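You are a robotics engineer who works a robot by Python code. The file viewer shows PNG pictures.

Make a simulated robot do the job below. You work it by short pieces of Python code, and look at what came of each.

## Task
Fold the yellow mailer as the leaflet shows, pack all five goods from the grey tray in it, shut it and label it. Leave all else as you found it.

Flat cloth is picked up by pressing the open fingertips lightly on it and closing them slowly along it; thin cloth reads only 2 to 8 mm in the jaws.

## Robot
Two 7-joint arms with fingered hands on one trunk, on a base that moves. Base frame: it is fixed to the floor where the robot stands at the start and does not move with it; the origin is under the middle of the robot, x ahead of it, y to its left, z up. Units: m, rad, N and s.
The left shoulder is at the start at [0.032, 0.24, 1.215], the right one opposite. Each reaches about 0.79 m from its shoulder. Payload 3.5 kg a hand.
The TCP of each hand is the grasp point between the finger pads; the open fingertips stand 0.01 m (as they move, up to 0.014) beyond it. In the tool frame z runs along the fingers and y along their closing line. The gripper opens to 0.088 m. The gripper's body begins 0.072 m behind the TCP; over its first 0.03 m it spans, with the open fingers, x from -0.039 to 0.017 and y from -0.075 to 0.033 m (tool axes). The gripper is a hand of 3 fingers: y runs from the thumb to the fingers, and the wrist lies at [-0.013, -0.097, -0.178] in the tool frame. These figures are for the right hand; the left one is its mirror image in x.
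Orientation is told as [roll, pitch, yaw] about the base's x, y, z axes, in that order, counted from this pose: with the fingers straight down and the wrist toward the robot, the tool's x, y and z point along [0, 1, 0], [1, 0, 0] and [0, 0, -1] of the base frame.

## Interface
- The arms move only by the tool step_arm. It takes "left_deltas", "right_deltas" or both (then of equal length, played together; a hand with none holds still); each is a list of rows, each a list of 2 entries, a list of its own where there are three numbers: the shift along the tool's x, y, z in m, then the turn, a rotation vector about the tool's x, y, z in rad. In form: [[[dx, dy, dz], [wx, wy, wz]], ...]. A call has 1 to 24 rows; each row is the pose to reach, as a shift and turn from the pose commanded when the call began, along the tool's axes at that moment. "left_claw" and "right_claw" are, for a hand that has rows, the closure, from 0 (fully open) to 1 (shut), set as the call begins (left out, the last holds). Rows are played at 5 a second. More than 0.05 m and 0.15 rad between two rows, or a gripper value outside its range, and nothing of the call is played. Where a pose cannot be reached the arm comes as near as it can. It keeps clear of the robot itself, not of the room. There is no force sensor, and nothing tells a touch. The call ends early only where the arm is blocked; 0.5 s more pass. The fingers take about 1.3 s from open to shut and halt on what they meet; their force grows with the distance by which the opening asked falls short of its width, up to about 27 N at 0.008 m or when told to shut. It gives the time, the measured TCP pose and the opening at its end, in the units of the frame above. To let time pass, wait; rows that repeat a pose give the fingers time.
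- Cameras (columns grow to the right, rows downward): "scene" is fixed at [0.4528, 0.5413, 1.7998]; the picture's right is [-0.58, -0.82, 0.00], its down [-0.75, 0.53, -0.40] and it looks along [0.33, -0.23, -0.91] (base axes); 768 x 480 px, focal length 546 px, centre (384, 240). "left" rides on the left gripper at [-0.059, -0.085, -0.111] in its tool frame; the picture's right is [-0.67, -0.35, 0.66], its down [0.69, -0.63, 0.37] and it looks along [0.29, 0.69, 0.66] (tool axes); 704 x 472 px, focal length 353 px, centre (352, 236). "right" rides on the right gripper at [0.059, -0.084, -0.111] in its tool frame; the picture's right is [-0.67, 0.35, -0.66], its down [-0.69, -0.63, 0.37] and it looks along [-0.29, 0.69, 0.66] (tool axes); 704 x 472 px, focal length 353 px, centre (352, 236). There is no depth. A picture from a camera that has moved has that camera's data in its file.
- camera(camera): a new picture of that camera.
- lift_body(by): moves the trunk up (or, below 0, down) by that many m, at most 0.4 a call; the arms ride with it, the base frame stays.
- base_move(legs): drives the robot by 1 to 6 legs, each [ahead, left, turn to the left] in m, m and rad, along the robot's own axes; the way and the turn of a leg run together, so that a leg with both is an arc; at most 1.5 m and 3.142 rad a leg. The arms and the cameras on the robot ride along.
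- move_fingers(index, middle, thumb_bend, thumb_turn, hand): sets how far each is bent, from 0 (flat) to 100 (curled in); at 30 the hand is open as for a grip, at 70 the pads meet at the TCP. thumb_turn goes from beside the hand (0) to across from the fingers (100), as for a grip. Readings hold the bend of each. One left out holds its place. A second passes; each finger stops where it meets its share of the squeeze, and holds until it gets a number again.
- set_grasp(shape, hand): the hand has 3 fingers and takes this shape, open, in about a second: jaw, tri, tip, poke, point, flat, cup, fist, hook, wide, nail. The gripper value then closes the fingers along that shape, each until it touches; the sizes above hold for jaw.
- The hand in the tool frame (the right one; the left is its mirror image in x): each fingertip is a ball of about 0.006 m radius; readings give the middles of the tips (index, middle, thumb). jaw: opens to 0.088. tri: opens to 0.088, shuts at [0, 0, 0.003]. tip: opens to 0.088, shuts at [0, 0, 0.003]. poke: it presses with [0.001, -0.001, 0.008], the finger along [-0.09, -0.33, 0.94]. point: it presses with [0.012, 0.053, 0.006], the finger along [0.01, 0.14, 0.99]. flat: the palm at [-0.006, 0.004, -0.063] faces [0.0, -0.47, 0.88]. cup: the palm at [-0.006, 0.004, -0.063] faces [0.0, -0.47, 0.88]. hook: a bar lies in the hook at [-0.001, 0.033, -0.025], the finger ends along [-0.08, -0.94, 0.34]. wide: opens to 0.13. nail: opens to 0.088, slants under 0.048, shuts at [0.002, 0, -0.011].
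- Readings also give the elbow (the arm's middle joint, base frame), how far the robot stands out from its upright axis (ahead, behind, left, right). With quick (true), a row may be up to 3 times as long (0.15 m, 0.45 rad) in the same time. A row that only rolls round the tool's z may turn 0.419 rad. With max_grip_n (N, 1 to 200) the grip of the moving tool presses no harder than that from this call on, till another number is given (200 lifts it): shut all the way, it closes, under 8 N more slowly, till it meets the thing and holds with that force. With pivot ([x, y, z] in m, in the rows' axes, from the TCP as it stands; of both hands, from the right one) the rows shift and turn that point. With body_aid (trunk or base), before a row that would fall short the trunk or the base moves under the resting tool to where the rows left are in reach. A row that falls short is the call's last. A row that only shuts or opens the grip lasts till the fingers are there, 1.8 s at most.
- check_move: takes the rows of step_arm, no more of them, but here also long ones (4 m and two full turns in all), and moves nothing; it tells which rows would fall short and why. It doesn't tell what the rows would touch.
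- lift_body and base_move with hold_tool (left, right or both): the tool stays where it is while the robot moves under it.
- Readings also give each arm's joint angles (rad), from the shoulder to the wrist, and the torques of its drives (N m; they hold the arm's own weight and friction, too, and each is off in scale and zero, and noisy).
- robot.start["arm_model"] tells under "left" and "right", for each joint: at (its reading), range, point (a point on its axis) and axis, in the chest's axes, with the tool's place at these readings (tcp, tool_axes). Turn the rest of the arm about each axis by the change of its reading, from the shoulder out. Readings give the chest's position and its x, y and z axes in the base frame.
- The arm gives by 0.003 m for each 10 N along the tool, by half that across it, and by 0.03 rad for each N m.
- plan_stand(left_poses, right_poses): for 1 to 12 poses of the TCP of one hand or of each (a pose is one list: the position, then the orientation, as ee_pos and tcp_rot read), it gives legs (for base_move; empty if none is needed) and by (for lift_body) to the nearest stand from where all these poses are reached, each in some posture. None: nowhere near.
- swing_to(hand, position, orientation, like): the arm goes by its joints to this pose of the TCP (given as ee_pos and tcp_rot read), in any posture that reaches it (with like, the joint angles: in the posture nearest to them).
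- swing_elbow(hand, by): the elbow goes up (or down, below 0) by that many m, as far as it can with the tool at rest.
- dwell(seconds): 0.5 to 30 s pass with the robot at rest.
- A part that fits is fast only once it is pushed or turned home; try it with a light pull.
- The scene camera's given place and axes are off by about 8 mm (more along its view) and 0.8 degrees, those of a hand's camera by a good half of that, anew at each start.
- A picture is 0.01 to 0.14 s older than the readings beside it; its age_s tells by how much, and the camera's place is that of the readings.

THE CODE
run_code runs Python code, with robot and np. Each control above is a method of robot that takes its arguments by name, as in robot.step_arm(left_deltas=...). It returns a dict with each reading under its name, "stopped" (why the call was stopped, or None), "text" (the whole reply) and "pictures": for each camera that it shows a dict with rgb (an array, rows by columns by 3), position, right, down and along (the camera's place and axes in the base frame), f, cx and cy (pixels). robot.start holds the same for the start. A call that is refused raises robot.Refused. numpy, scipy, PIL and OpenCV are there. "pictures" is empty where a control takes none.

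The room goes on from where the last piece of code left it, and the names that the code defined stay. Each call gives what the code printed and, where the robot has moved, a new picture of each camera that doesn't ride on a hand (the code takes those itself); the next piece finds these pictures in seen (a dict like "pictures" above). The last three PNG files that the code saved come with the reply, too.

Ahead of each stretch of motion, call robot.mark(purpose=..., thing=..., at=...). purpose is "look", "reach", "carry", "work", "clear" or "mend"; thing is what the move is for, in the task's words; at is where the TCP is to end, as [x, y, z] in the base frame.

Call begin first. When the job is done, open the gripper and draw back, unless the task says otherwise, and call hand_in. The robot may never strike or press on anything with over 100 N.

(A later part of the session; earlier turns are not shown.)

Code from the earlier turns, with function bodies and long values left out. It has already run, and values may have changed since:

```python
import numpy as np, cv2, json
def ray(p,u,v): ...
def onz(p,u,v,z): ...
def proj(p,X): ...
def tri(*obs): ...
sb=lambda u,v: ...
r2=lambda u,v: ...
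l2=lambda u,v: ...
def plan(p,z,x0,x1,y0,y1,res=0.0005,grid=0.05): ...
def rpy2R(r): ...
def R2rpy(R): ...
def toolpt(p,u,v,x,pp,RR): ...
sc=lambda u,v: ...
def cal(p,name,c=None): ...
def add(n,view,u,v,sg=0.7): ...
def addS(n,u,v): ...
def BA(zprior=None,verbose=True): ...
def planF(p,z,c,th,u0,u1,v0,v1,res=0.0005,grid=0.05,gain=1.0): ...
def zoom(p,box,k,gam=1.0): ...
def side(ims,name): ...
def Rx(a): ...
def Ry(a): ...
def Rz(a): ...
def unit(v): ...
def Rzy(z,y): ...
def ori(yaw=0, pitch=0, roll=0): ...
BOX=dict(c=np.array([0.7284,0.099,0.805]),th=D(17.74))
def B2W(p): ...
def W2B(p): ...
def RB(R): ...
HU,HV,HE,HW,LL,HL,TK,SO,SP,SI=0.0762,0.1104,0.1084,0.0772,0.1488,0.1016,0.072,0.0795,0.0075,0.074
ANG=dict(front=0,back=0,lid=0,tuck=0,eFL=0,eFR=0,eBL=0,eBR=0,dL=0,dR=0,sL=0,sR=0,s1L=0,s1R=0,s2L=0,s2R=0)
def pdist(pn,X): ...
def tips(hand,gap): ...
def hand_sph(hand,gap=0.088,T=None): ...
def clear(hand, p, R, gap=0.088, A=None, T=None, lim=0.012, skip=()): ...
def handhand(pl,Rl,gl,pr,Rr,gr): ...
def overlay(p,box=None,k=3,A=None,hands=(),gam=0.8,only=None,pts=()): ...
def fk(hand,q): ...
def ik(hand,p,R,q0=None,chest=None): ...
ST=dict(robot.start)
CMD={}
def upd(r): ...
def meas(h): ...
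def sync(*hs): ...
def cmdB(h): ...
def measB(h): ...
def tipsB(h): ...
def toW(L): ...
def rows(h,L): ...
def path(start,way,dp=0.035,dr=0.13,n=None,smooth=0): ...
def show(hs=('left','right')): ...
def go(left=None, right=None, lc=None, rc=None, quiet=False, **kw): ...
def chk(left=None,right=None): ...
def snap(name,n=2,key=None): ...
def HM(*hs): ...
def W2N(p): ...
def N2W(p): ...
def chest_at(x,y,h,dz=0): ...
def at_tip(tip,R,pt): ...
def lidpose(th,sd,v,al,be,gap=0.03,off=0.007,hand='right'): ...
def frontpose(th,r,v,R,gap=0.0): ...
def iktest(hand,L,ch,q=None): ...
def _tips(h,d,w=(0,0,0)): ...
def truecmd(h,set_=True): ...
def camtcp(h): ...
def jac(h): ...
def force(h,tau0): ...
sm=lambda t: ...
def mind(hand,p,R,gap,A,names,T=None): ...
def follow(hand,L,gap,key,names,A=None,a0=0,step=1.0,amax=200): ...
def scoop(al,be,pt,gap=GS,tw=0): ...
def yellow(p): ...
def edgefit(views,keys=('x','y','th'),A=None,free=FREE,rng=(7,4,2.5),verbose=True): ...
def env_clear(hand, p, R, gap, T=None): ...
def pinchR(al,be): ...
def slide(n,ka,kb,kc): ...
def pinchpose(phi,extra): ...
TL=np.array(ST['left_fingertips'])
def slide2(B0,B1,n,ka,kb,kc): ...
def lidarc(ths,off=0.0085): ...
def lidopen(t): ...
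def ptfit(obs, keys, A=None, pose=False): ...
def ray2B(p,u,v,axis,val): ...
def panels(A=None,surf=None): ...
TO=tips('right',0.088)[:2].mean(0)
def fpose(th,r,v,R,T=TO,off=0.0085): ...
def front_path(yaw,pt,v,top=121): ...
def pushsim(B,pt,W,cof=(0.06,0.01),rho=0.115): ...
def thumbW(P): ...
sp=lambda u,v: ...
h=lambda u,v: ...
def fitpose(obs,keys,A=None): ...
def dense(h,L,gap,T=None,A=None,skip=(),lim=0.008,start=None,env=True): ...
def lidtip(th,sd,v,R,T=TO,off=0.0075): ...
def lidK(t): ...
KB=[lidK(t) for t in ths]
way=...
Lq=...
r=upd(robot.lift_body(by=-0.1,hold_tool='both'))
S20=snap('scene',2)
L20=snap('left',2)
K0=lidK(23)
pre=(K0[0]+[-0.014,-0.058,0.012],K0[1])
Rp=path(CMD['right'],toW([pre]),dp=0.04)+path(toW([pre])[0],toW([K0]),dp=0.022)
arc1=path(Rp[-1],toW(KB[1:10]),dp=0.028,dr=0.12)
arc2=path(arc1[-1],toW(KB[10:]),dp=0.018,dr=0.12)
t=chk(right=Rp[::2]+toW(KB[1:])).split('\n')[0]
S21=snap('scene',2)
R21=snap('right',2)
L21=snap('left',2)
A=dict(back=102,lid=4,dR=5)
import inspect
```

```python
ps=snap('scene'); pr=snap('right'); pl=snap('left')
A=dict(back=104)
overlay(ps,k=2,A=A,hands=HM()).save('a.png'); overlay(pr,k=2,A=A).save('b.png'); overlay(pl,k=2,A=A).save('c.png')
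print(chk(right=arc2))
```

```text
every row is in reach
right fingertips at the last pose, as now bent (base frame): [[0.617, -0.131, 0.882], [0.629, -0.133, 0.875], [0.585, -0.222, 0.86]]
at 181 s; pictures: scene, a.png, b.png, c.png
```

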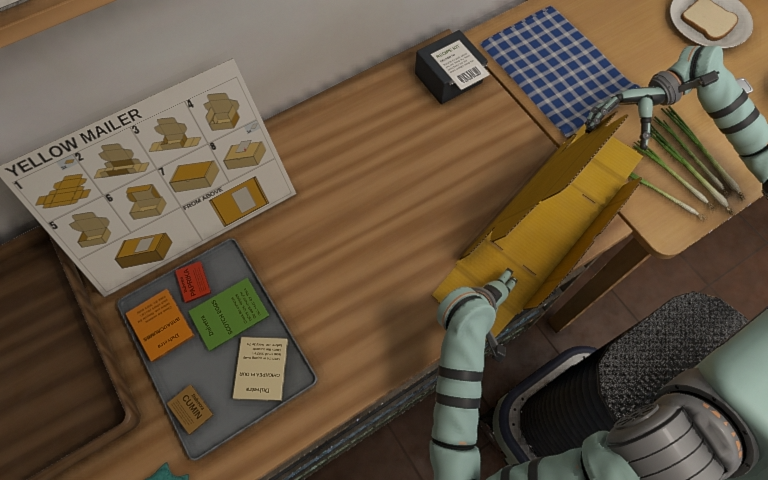

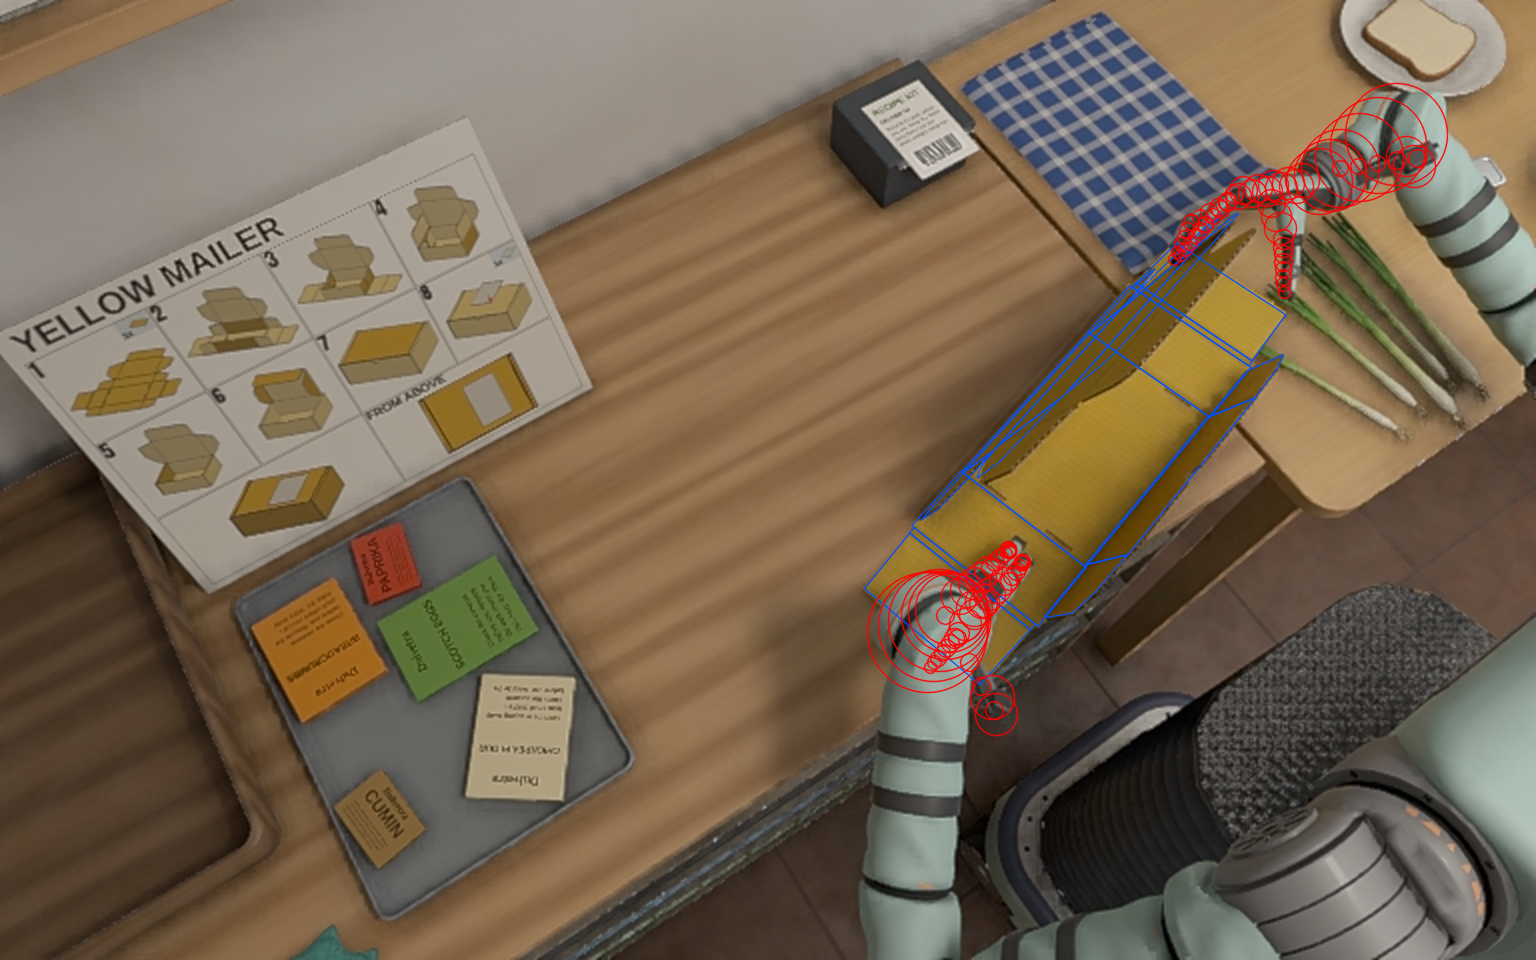

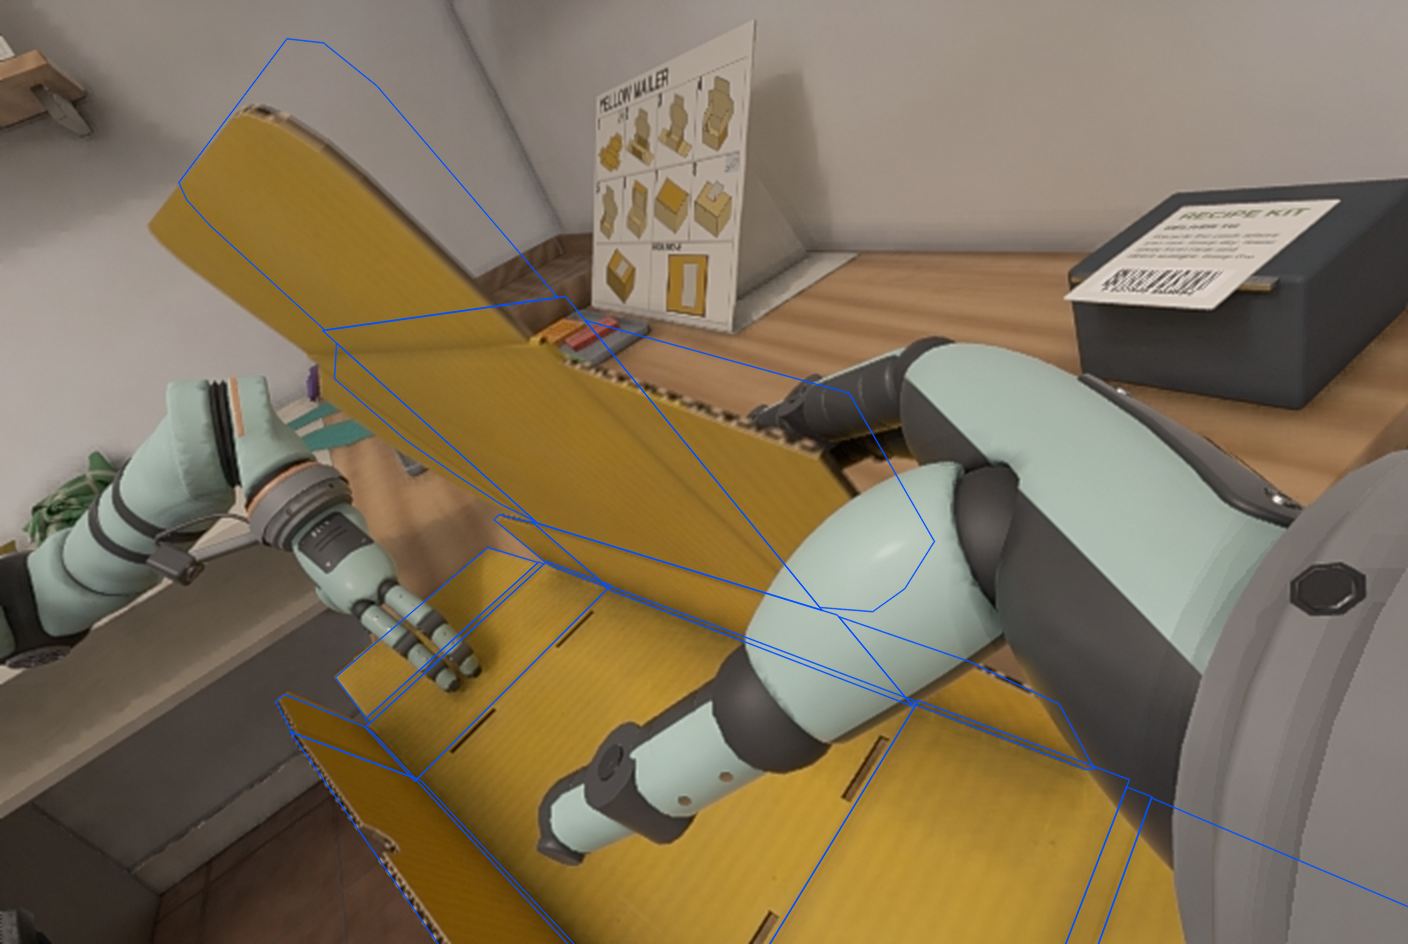

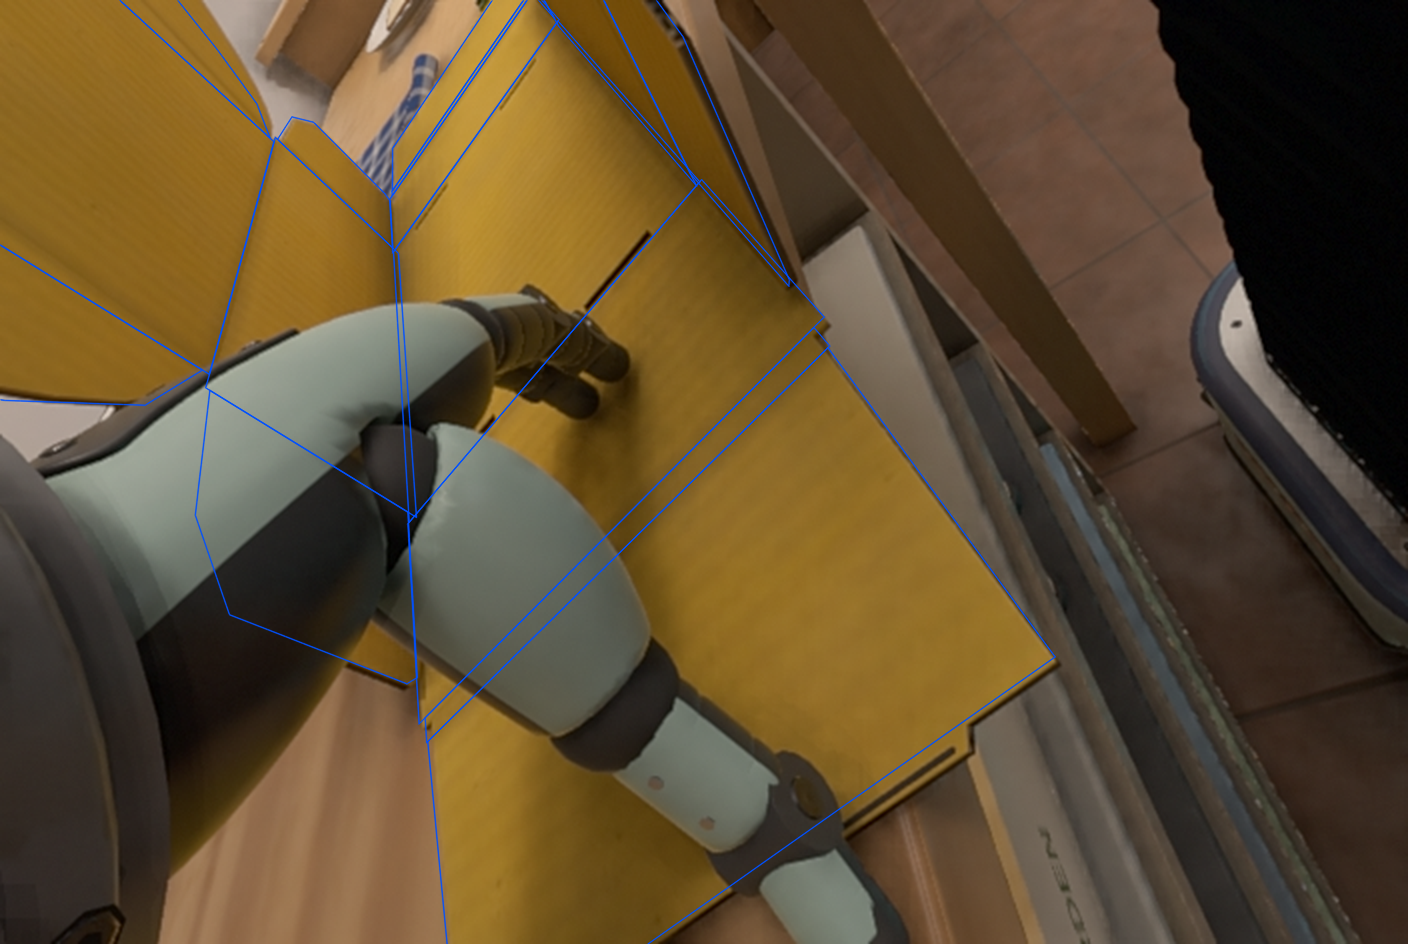

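```python
pL,RL=measB('left')
for b in (104,120,130,140,145,150,155):
    print(b,[clear('left',pL,RL,A=dict(back=b,lid=l),T=ST['left_fingertips'],lim=0.015,skip=('sL','s1L','s2L','base')) for l in (0,6,10)])
pR,RR=measB('right'); print(tipsB('right'))
for p,R in arc2:
    pb=W2B(p); Rb=Rz(-BOX['th'])@R; t=pb+Rb@TO; print(np.round(t,4), np.round(np.degrees(np.arctan2(t[2],t[0]-HU)),1), clear('right',pb,Rb,A=dict(back=140),lim=0.01,skip=('lid','dR','back','tuck')))
```

```text
104 [{}, {}, {}]
120 [{}, {}, {}]
130 [{}, {}, {}]
140 [{}, {}, {}]
145 [{}, {}, {'dL': ('idx', 14)}]
150 [{'dL': ('idx', 12)}, {'dL': ('idx', 8)}, {'dL': ('idx', 6)}]
155 [{'dL': ('idx', 5)}, {'dL': ('idx', 4)}, {'dL': ('idx', 4)}]
[[ 0.0338 -0.1225  0.1644]
 [ 0.0376 -0.1274  0.1496]
 [-0.0585 -0.1586  0.1565]]
[ 0.0221 -0.1224  0.1523] 109.6 {}
[ 0.0081 -0.1218  0.1458] 115.1 {}
[-0.0023 -0.1214  0.1393] 119.4 {}
[-0.0125 -0.1209  0.1324] 123.8 {}
[-0.0217 -0.1204  0.1245] 128.2 {}
[-0.0313 -0.1199  0.1151] 133.0 {}
[-0.0414 -0.1194  0.1035] 138.6 {}
[-0.0508 -0.1187  0.0899] 144.7 {}
[-0.0587 -0.1181  0.0755] 150.7 {}
at 181 s; pictures: none, as the robot has not moved
```

```python
robot.mark(purpose="work",thing="back wall of the mailer",at=arc2[-2][0].tolist())
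r=go(right=arc2[:-1])
print(tipsB('right'))
pr=snap('right'); pl=snap('left')
A=dict(back=143,lid=4)
overlay(pr,k=2,A=A).save('b.png'); overlay(pl,k=2,A=A).save('c.png')
```

```text
t 183.8 ["right joints allow a turn about the tool's z of: [2.967, -0.698]"]
right B [-0.0803 -0.1585  0.0822] err mm [ 1.8 -0.7 -0.7] deg [ 0.3  0.  -0.1] gap 0.0798 bend [32.0, 30.0, 35.0, 97.0] q [ 0.51  0.66  0.    1.83  2.36 -2.02  0.28]
[[-0.0553 -0.1175  0.0928]
 [-0.0437 -0.1223  0.0862]
 [-0.1113 -0.1964  0.0698]]
at 187 s; pictures: scene, b.png, c.png
```

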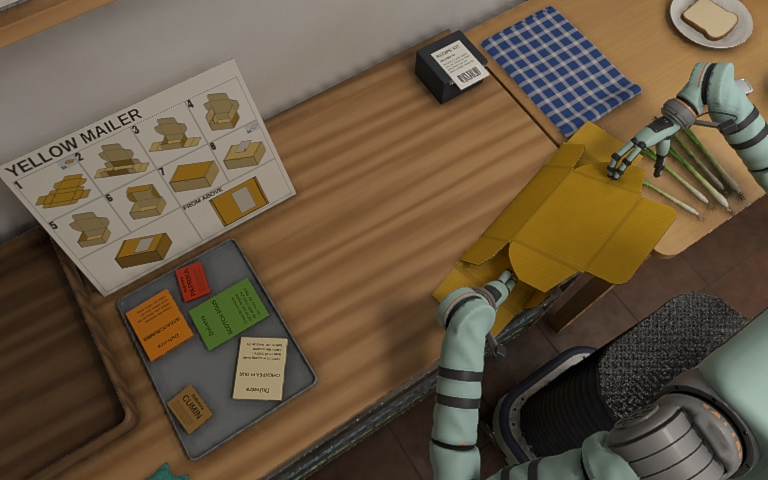

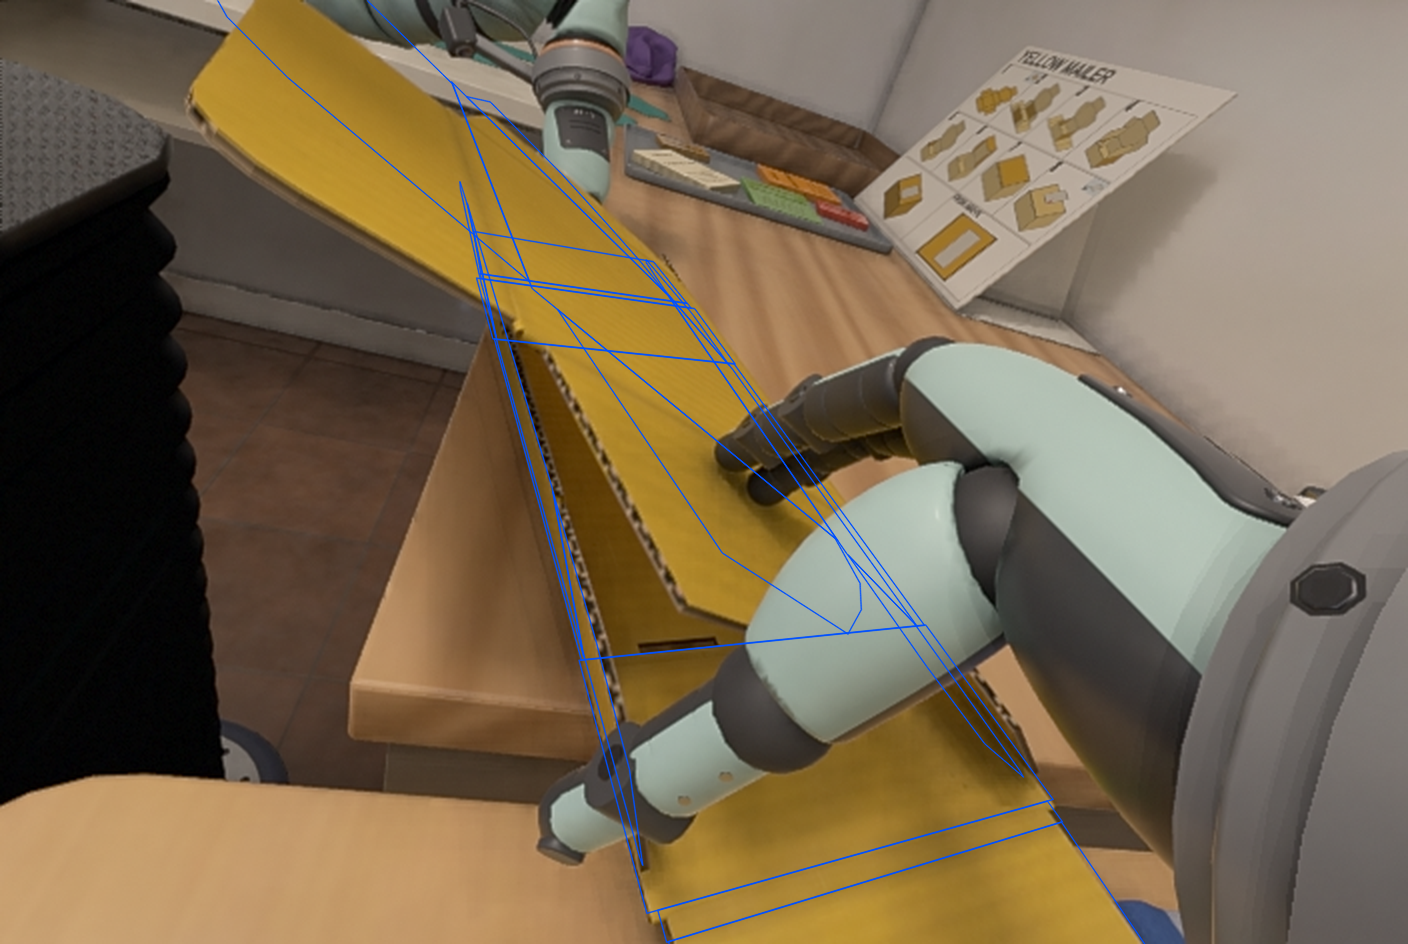

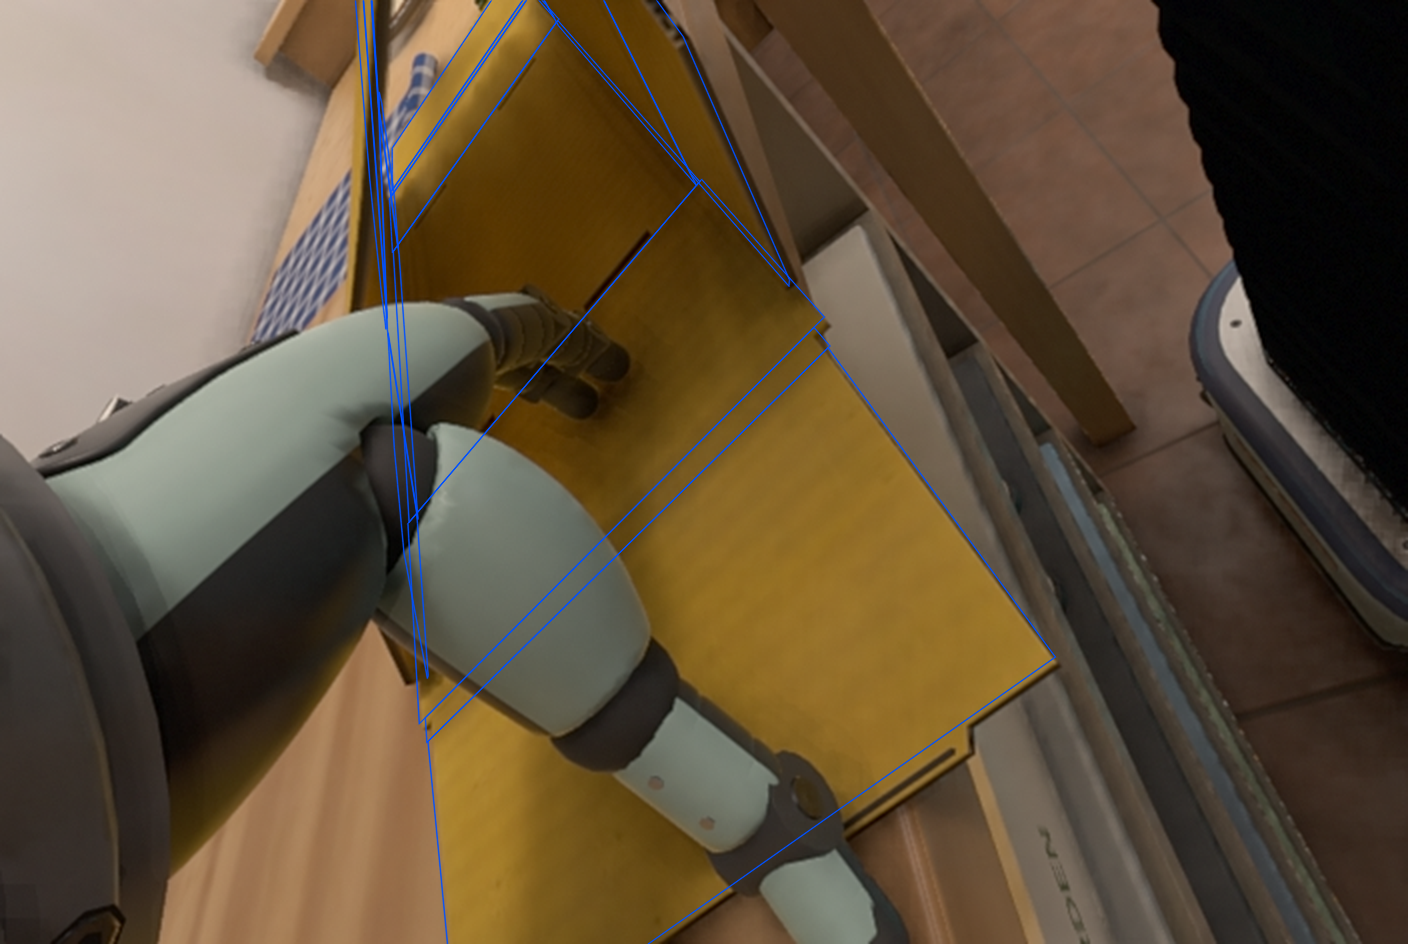

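```python
ps=snap('scene')
A=dict(back=138,lid=13)
overlay(ps,(430,100,700,340),k=5,A=A).save('a.png'); overlay(pr,(60,0,560,440),k=3,A=A).save('b.png'); zoom(pl,(120,0,300,360),4,0.6).save('c.png')
```

```text
at 190 s; pictures: a.png, b.png, c.png
```

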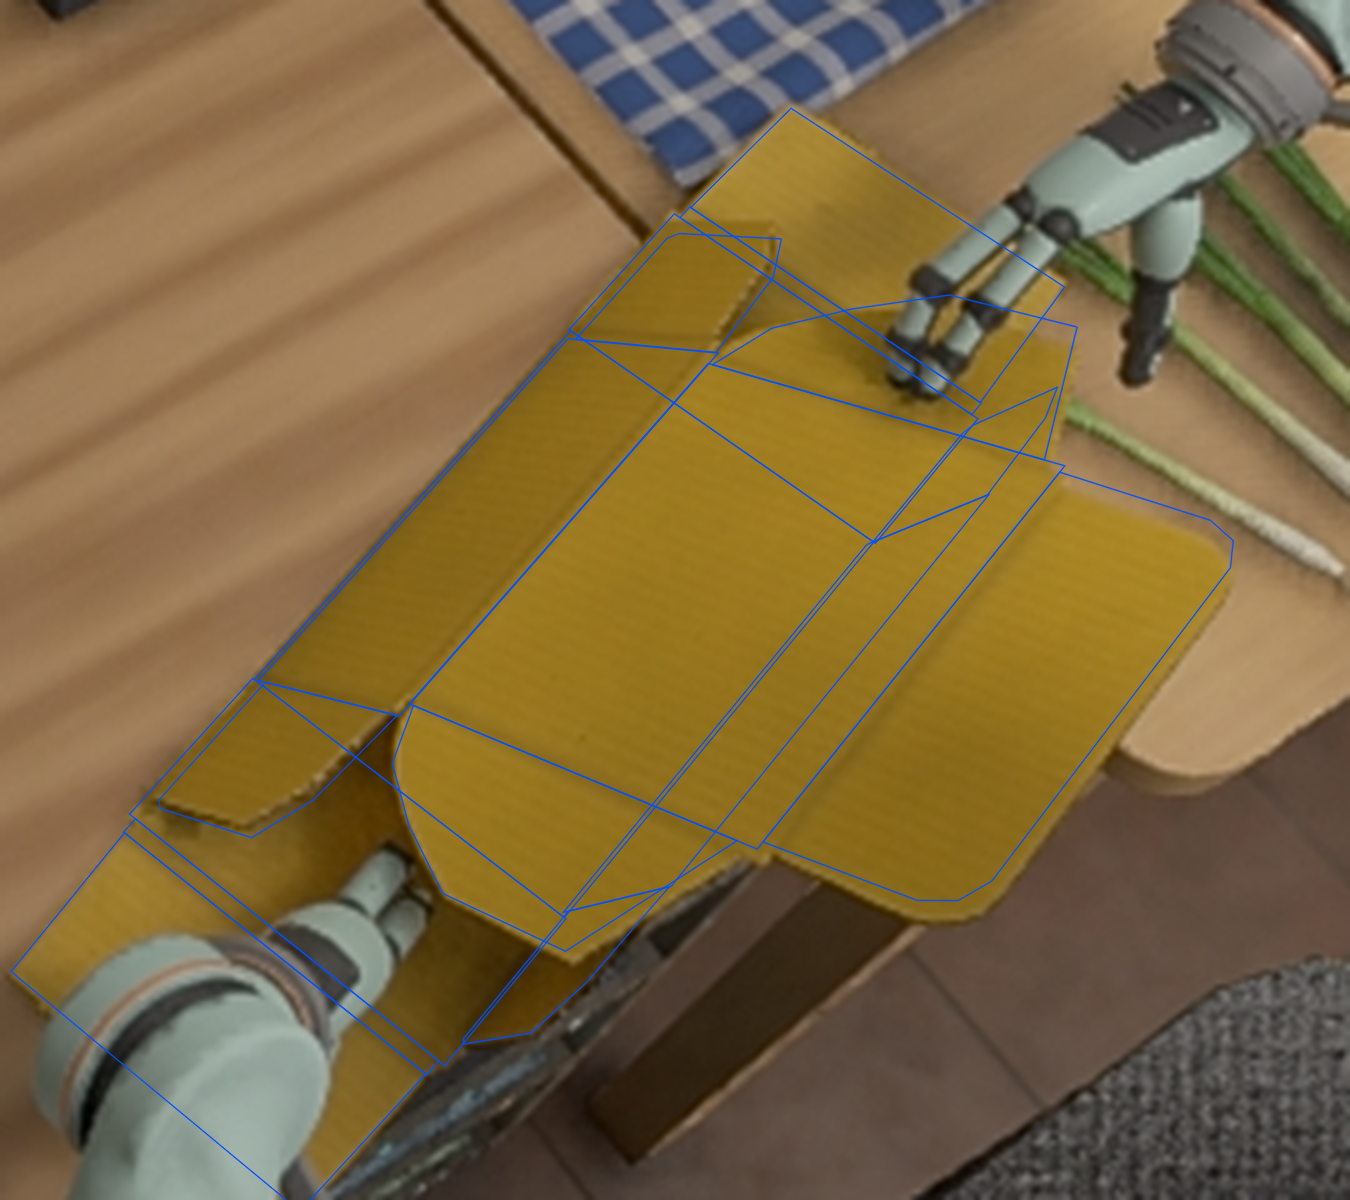

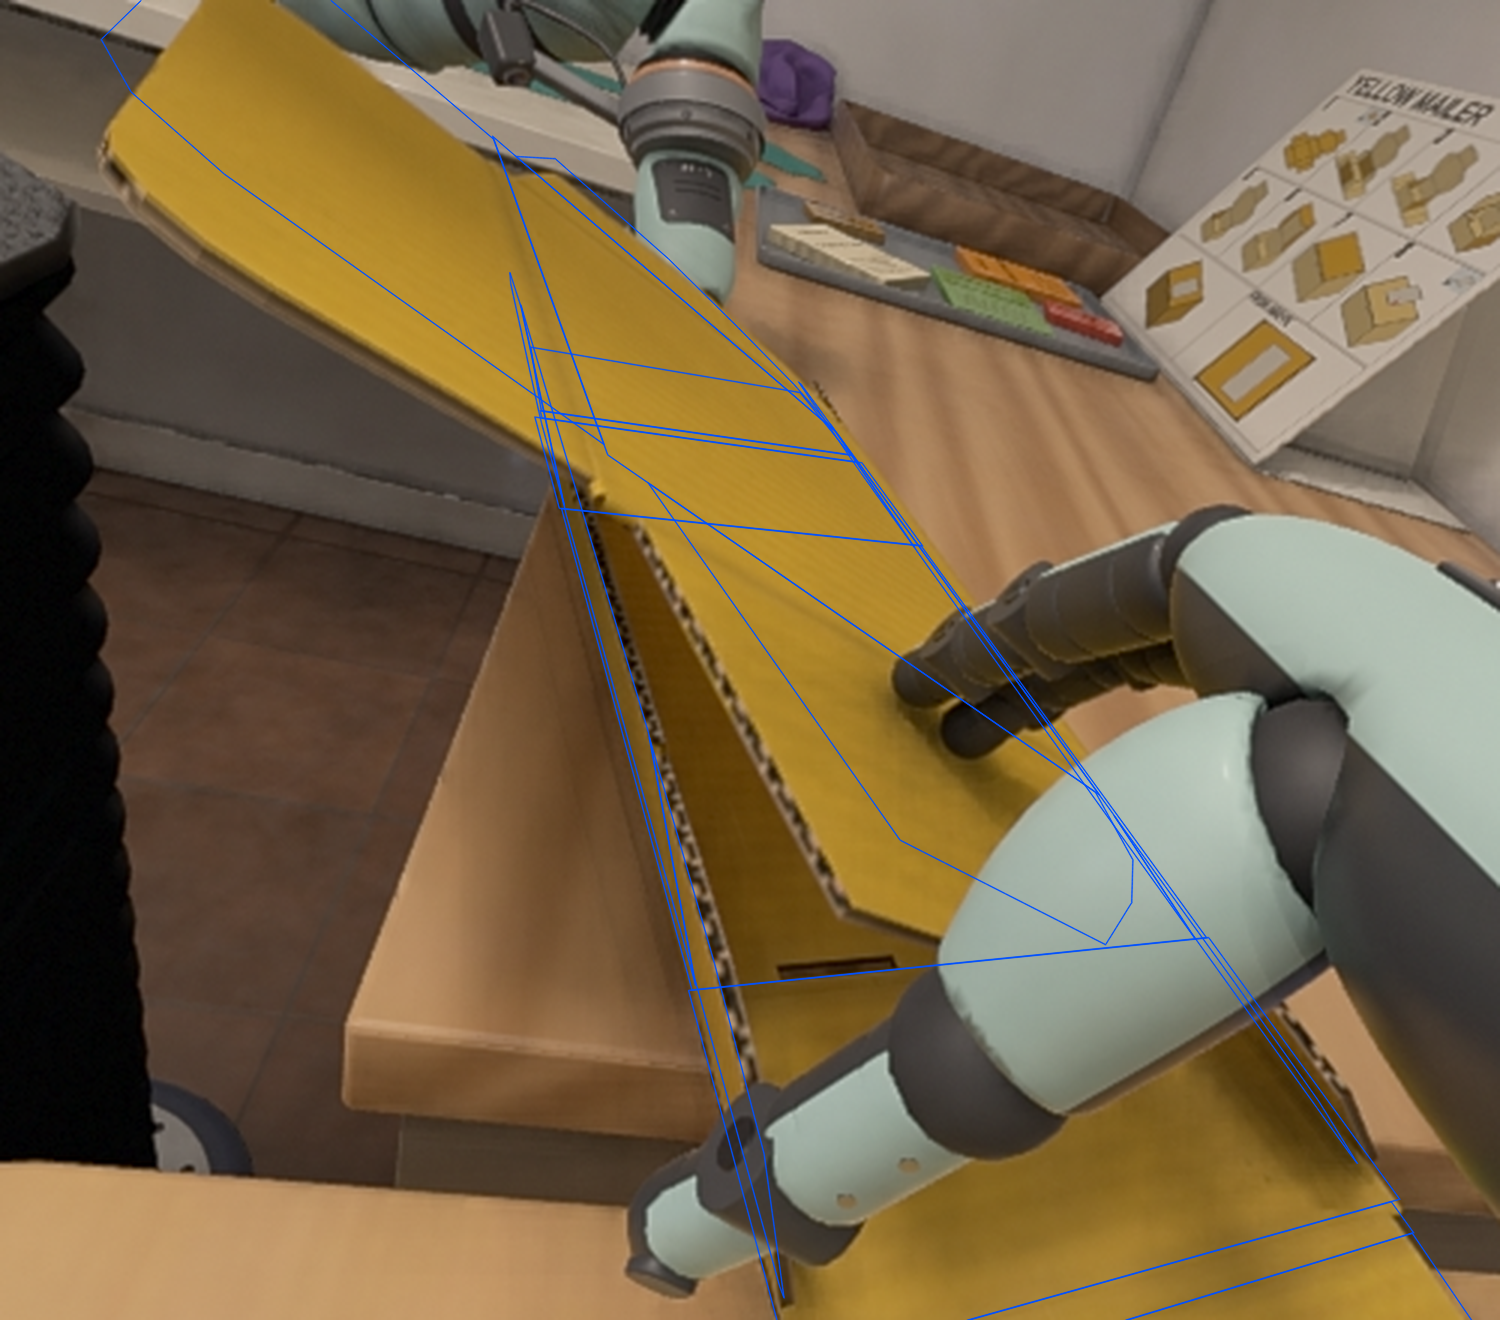

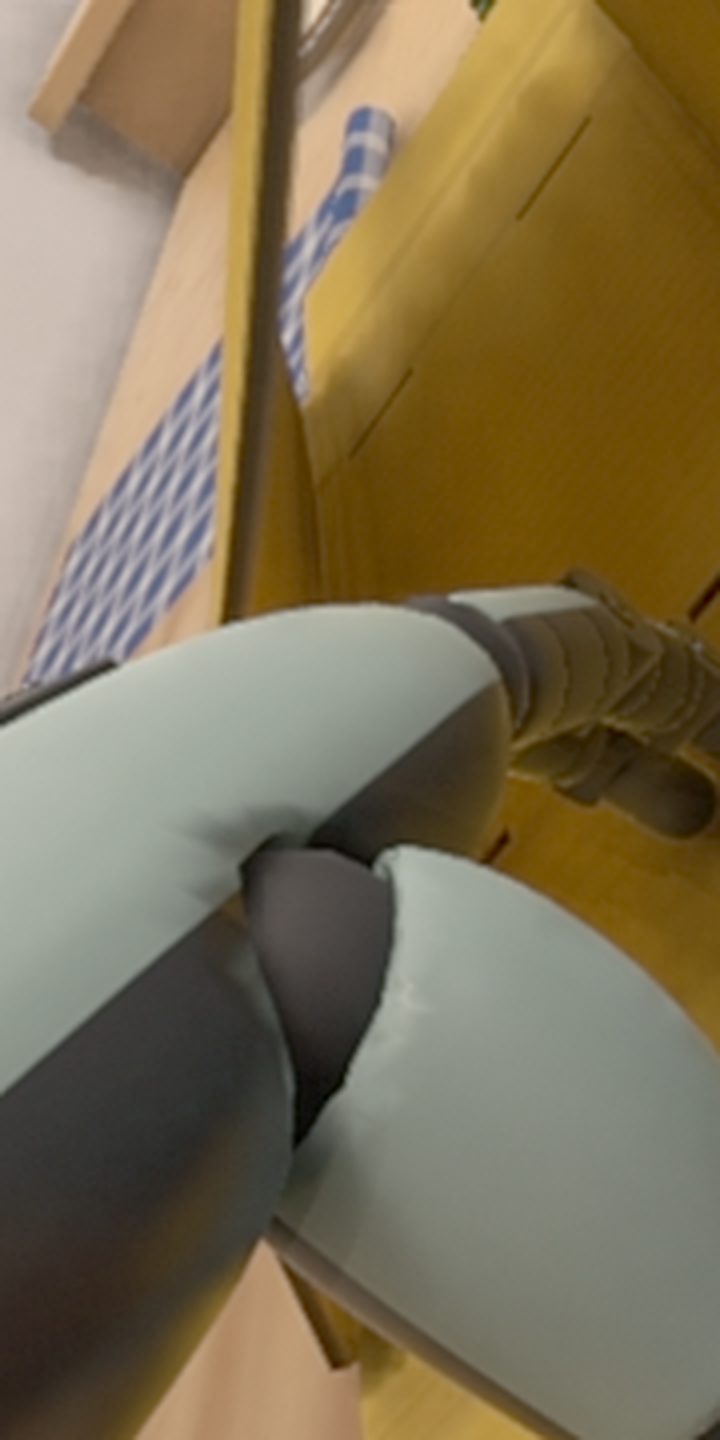

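```python
obs=[(ps,'eBL',(.0725,.060),(430+247/5,100+825/5)),(ps,'eBR',(.0725,.060),(430+775/5,100+224/5)),
(ps,'dL',(.068,.117),(430+577/5,100+963/5)),(ps,'lid',(LL,HL),(430+767/5,100+862/5)),(ps,'lid',(LL,-HL),(430+1068/5,100+485/5)),
(pr,'dR',(.068,.117),(60+848/3,912/3)),(pr,'lid',(LL,-HL),(60+598/3,496/3))]
A1=ptfit(obs,['back','lid','dR'],dict(back=135,lid=18))
overlay(pl,(120,0,300,360),4,A=A1,gam=0.6).save('c.png'); overlay(pr,(60,0,560,440),k=3,A=A1).save('b.png'); overlay(ps,(430,100,700,340),k=5,A=A1).save('a.png')
```

```text
{'back': 132.1, 'lid': 24.4, 'dR': 8.2} res [-0.4  0.3  0.3  0.6 -3.4 -1.8 -3.1 -0.9 -2.1 -1.8 -0.7 -1.  -0.4  0.5]
at 190 s; pictures: c.png, b.png, a.png
```

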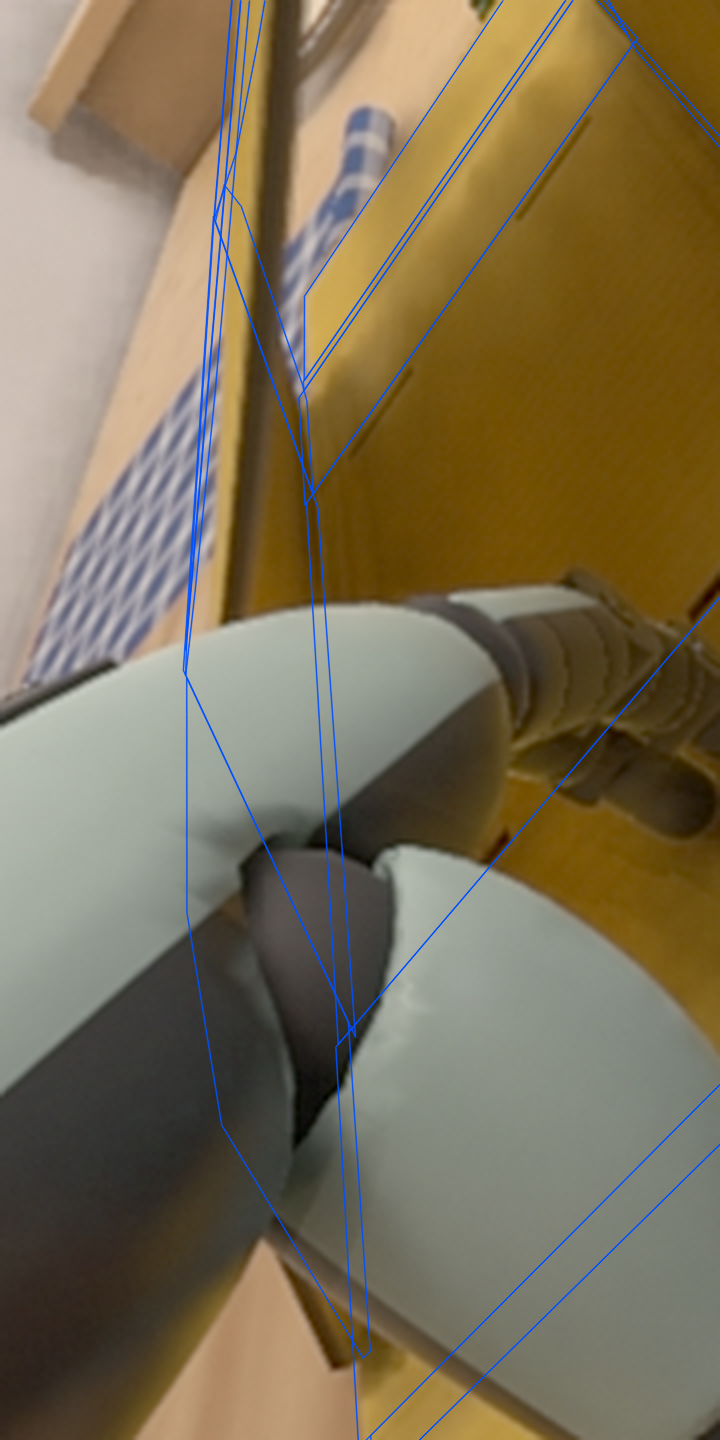

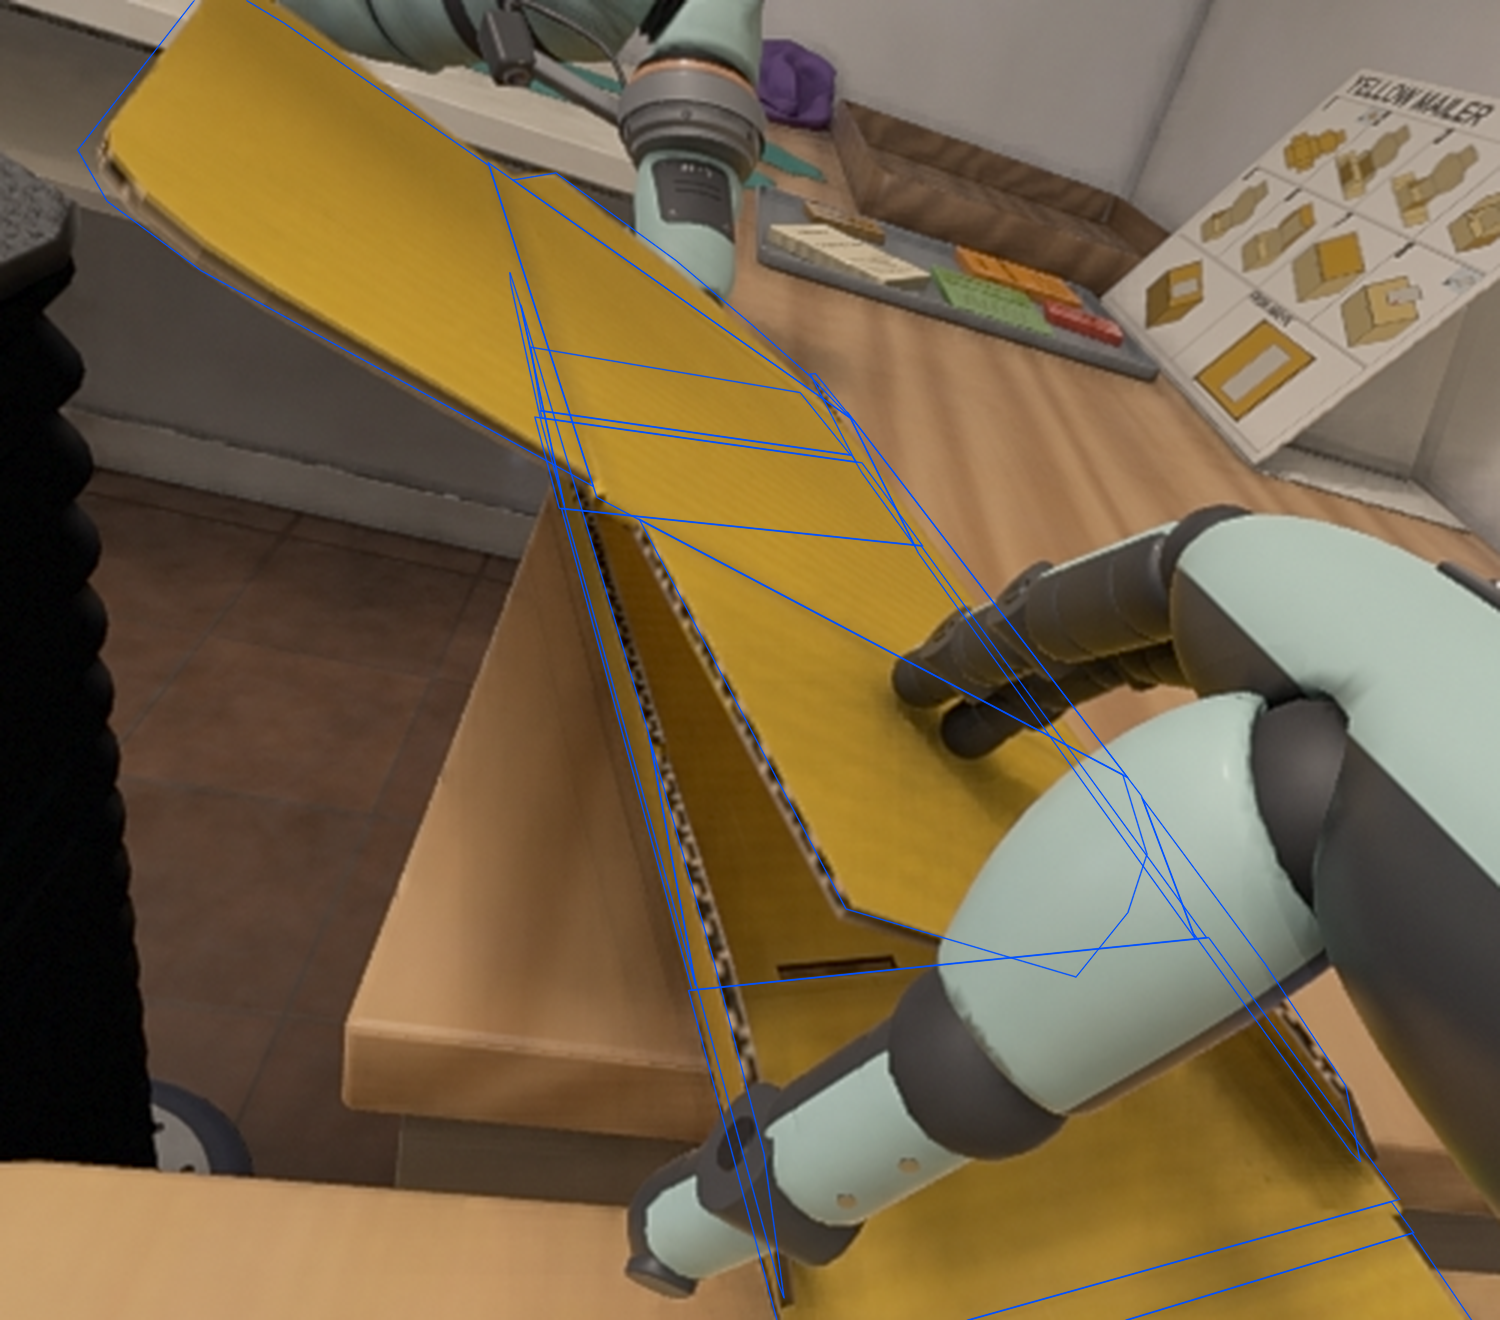

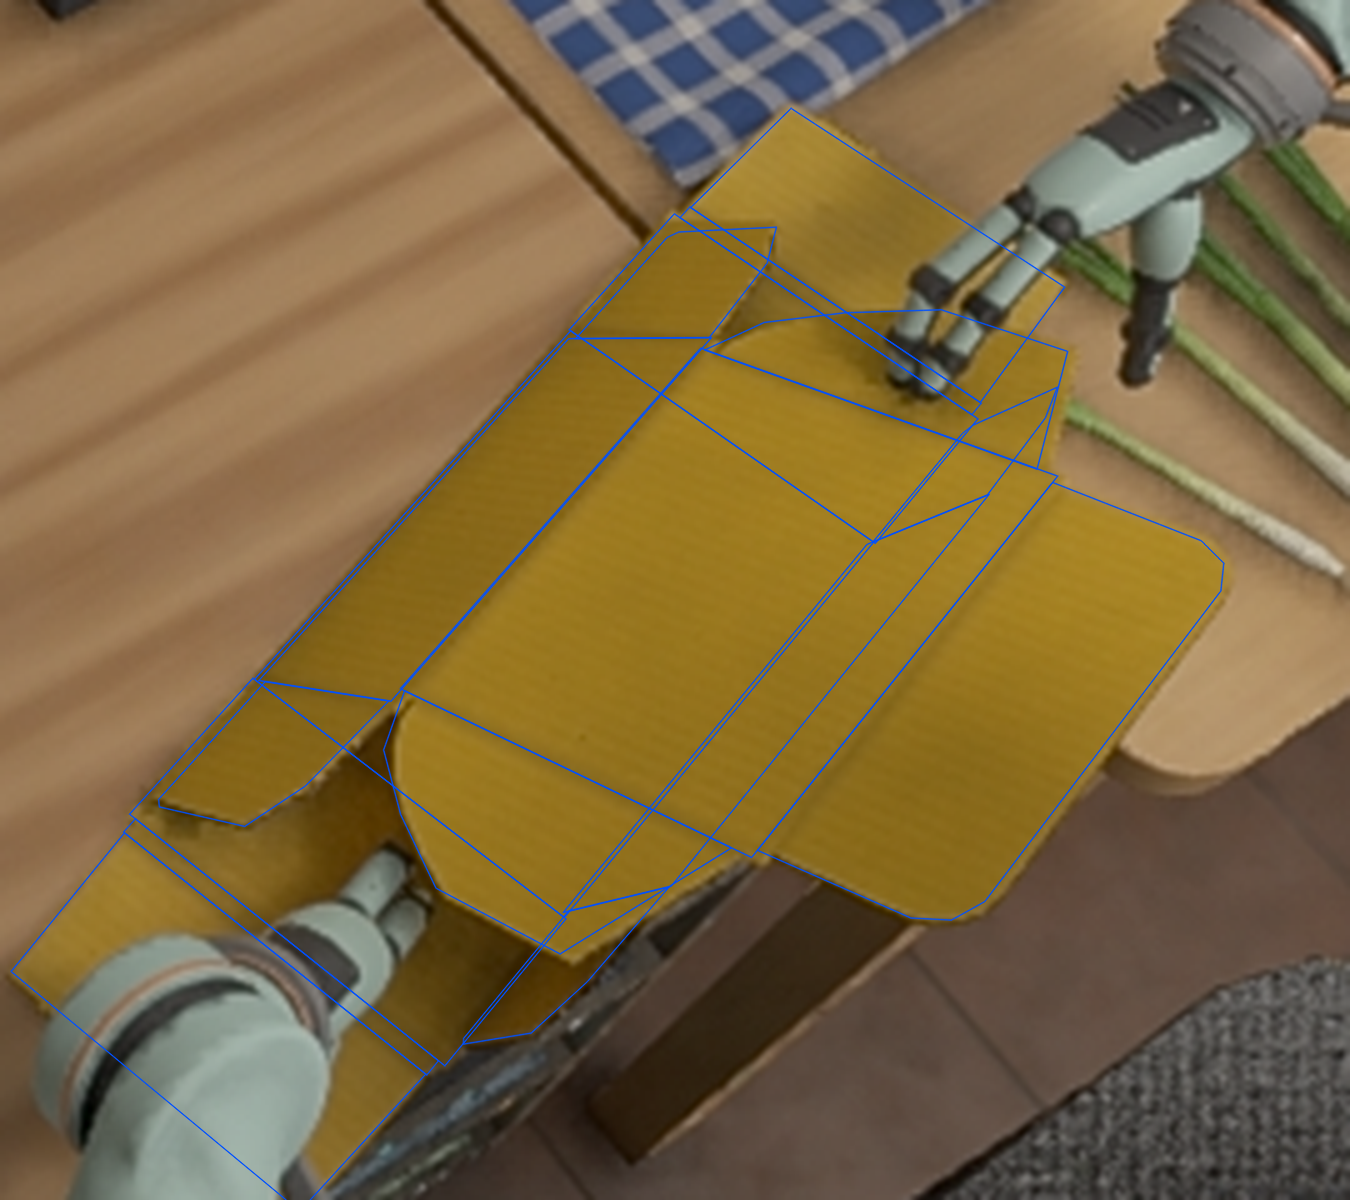

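```python
back_=[lidK(t) for t in (140,130,120,110,100,90,80,70,62)]
L=path(CMD['right'],toW(back_),dp=0.035,dr=0.14)
print(len(L),chk(right=L))
robot.mark(purpose="clear",thing="back wall of the mailer",at=L[-1][0].tolist())
r=go(right=L)
print(tipsB('right'))
ps=snap('scene');pr=snap('right'); pl=snap('left')
A=dict(back=65,lid=0)
overlay(pr,k=2,A=A).save('b.png'); overlay(pl,k=2,A=A).save('c.png'); overlay(ps,(400,40,700,340),k=4,A=A).save('a.png')
```

```text
11 every row is in reach
right fingertips at the last pose, as now bent (base frame): [[0.84, -0.093, 0.953], [0.84, -0.095, 0.939], [0.742, -0.111, 0.956]]
t 194.6 ["right joints allow a turn about the tool's z of: [1.92, -1.396]"]
right B [ 0.1138 -0.1261  0.1488] err mm [ 2.   1.8 -0.3] deg [ 0.2 -0.1 -0. ] gap 0.0796 bend [32.0, 30.0, 35.0, 97.0] q [ 0.74  0.47 -0.04  1.47  1.9  -1.27  0.91]
[[ 0.1631 -0.1248  0.1494]
 [ 0.1636 -0.1282  0.1357]
 [ 0.0637 -0.1216  0.1522]]
at 199 s; pictures: scene, b.png, c.png, a.png
```

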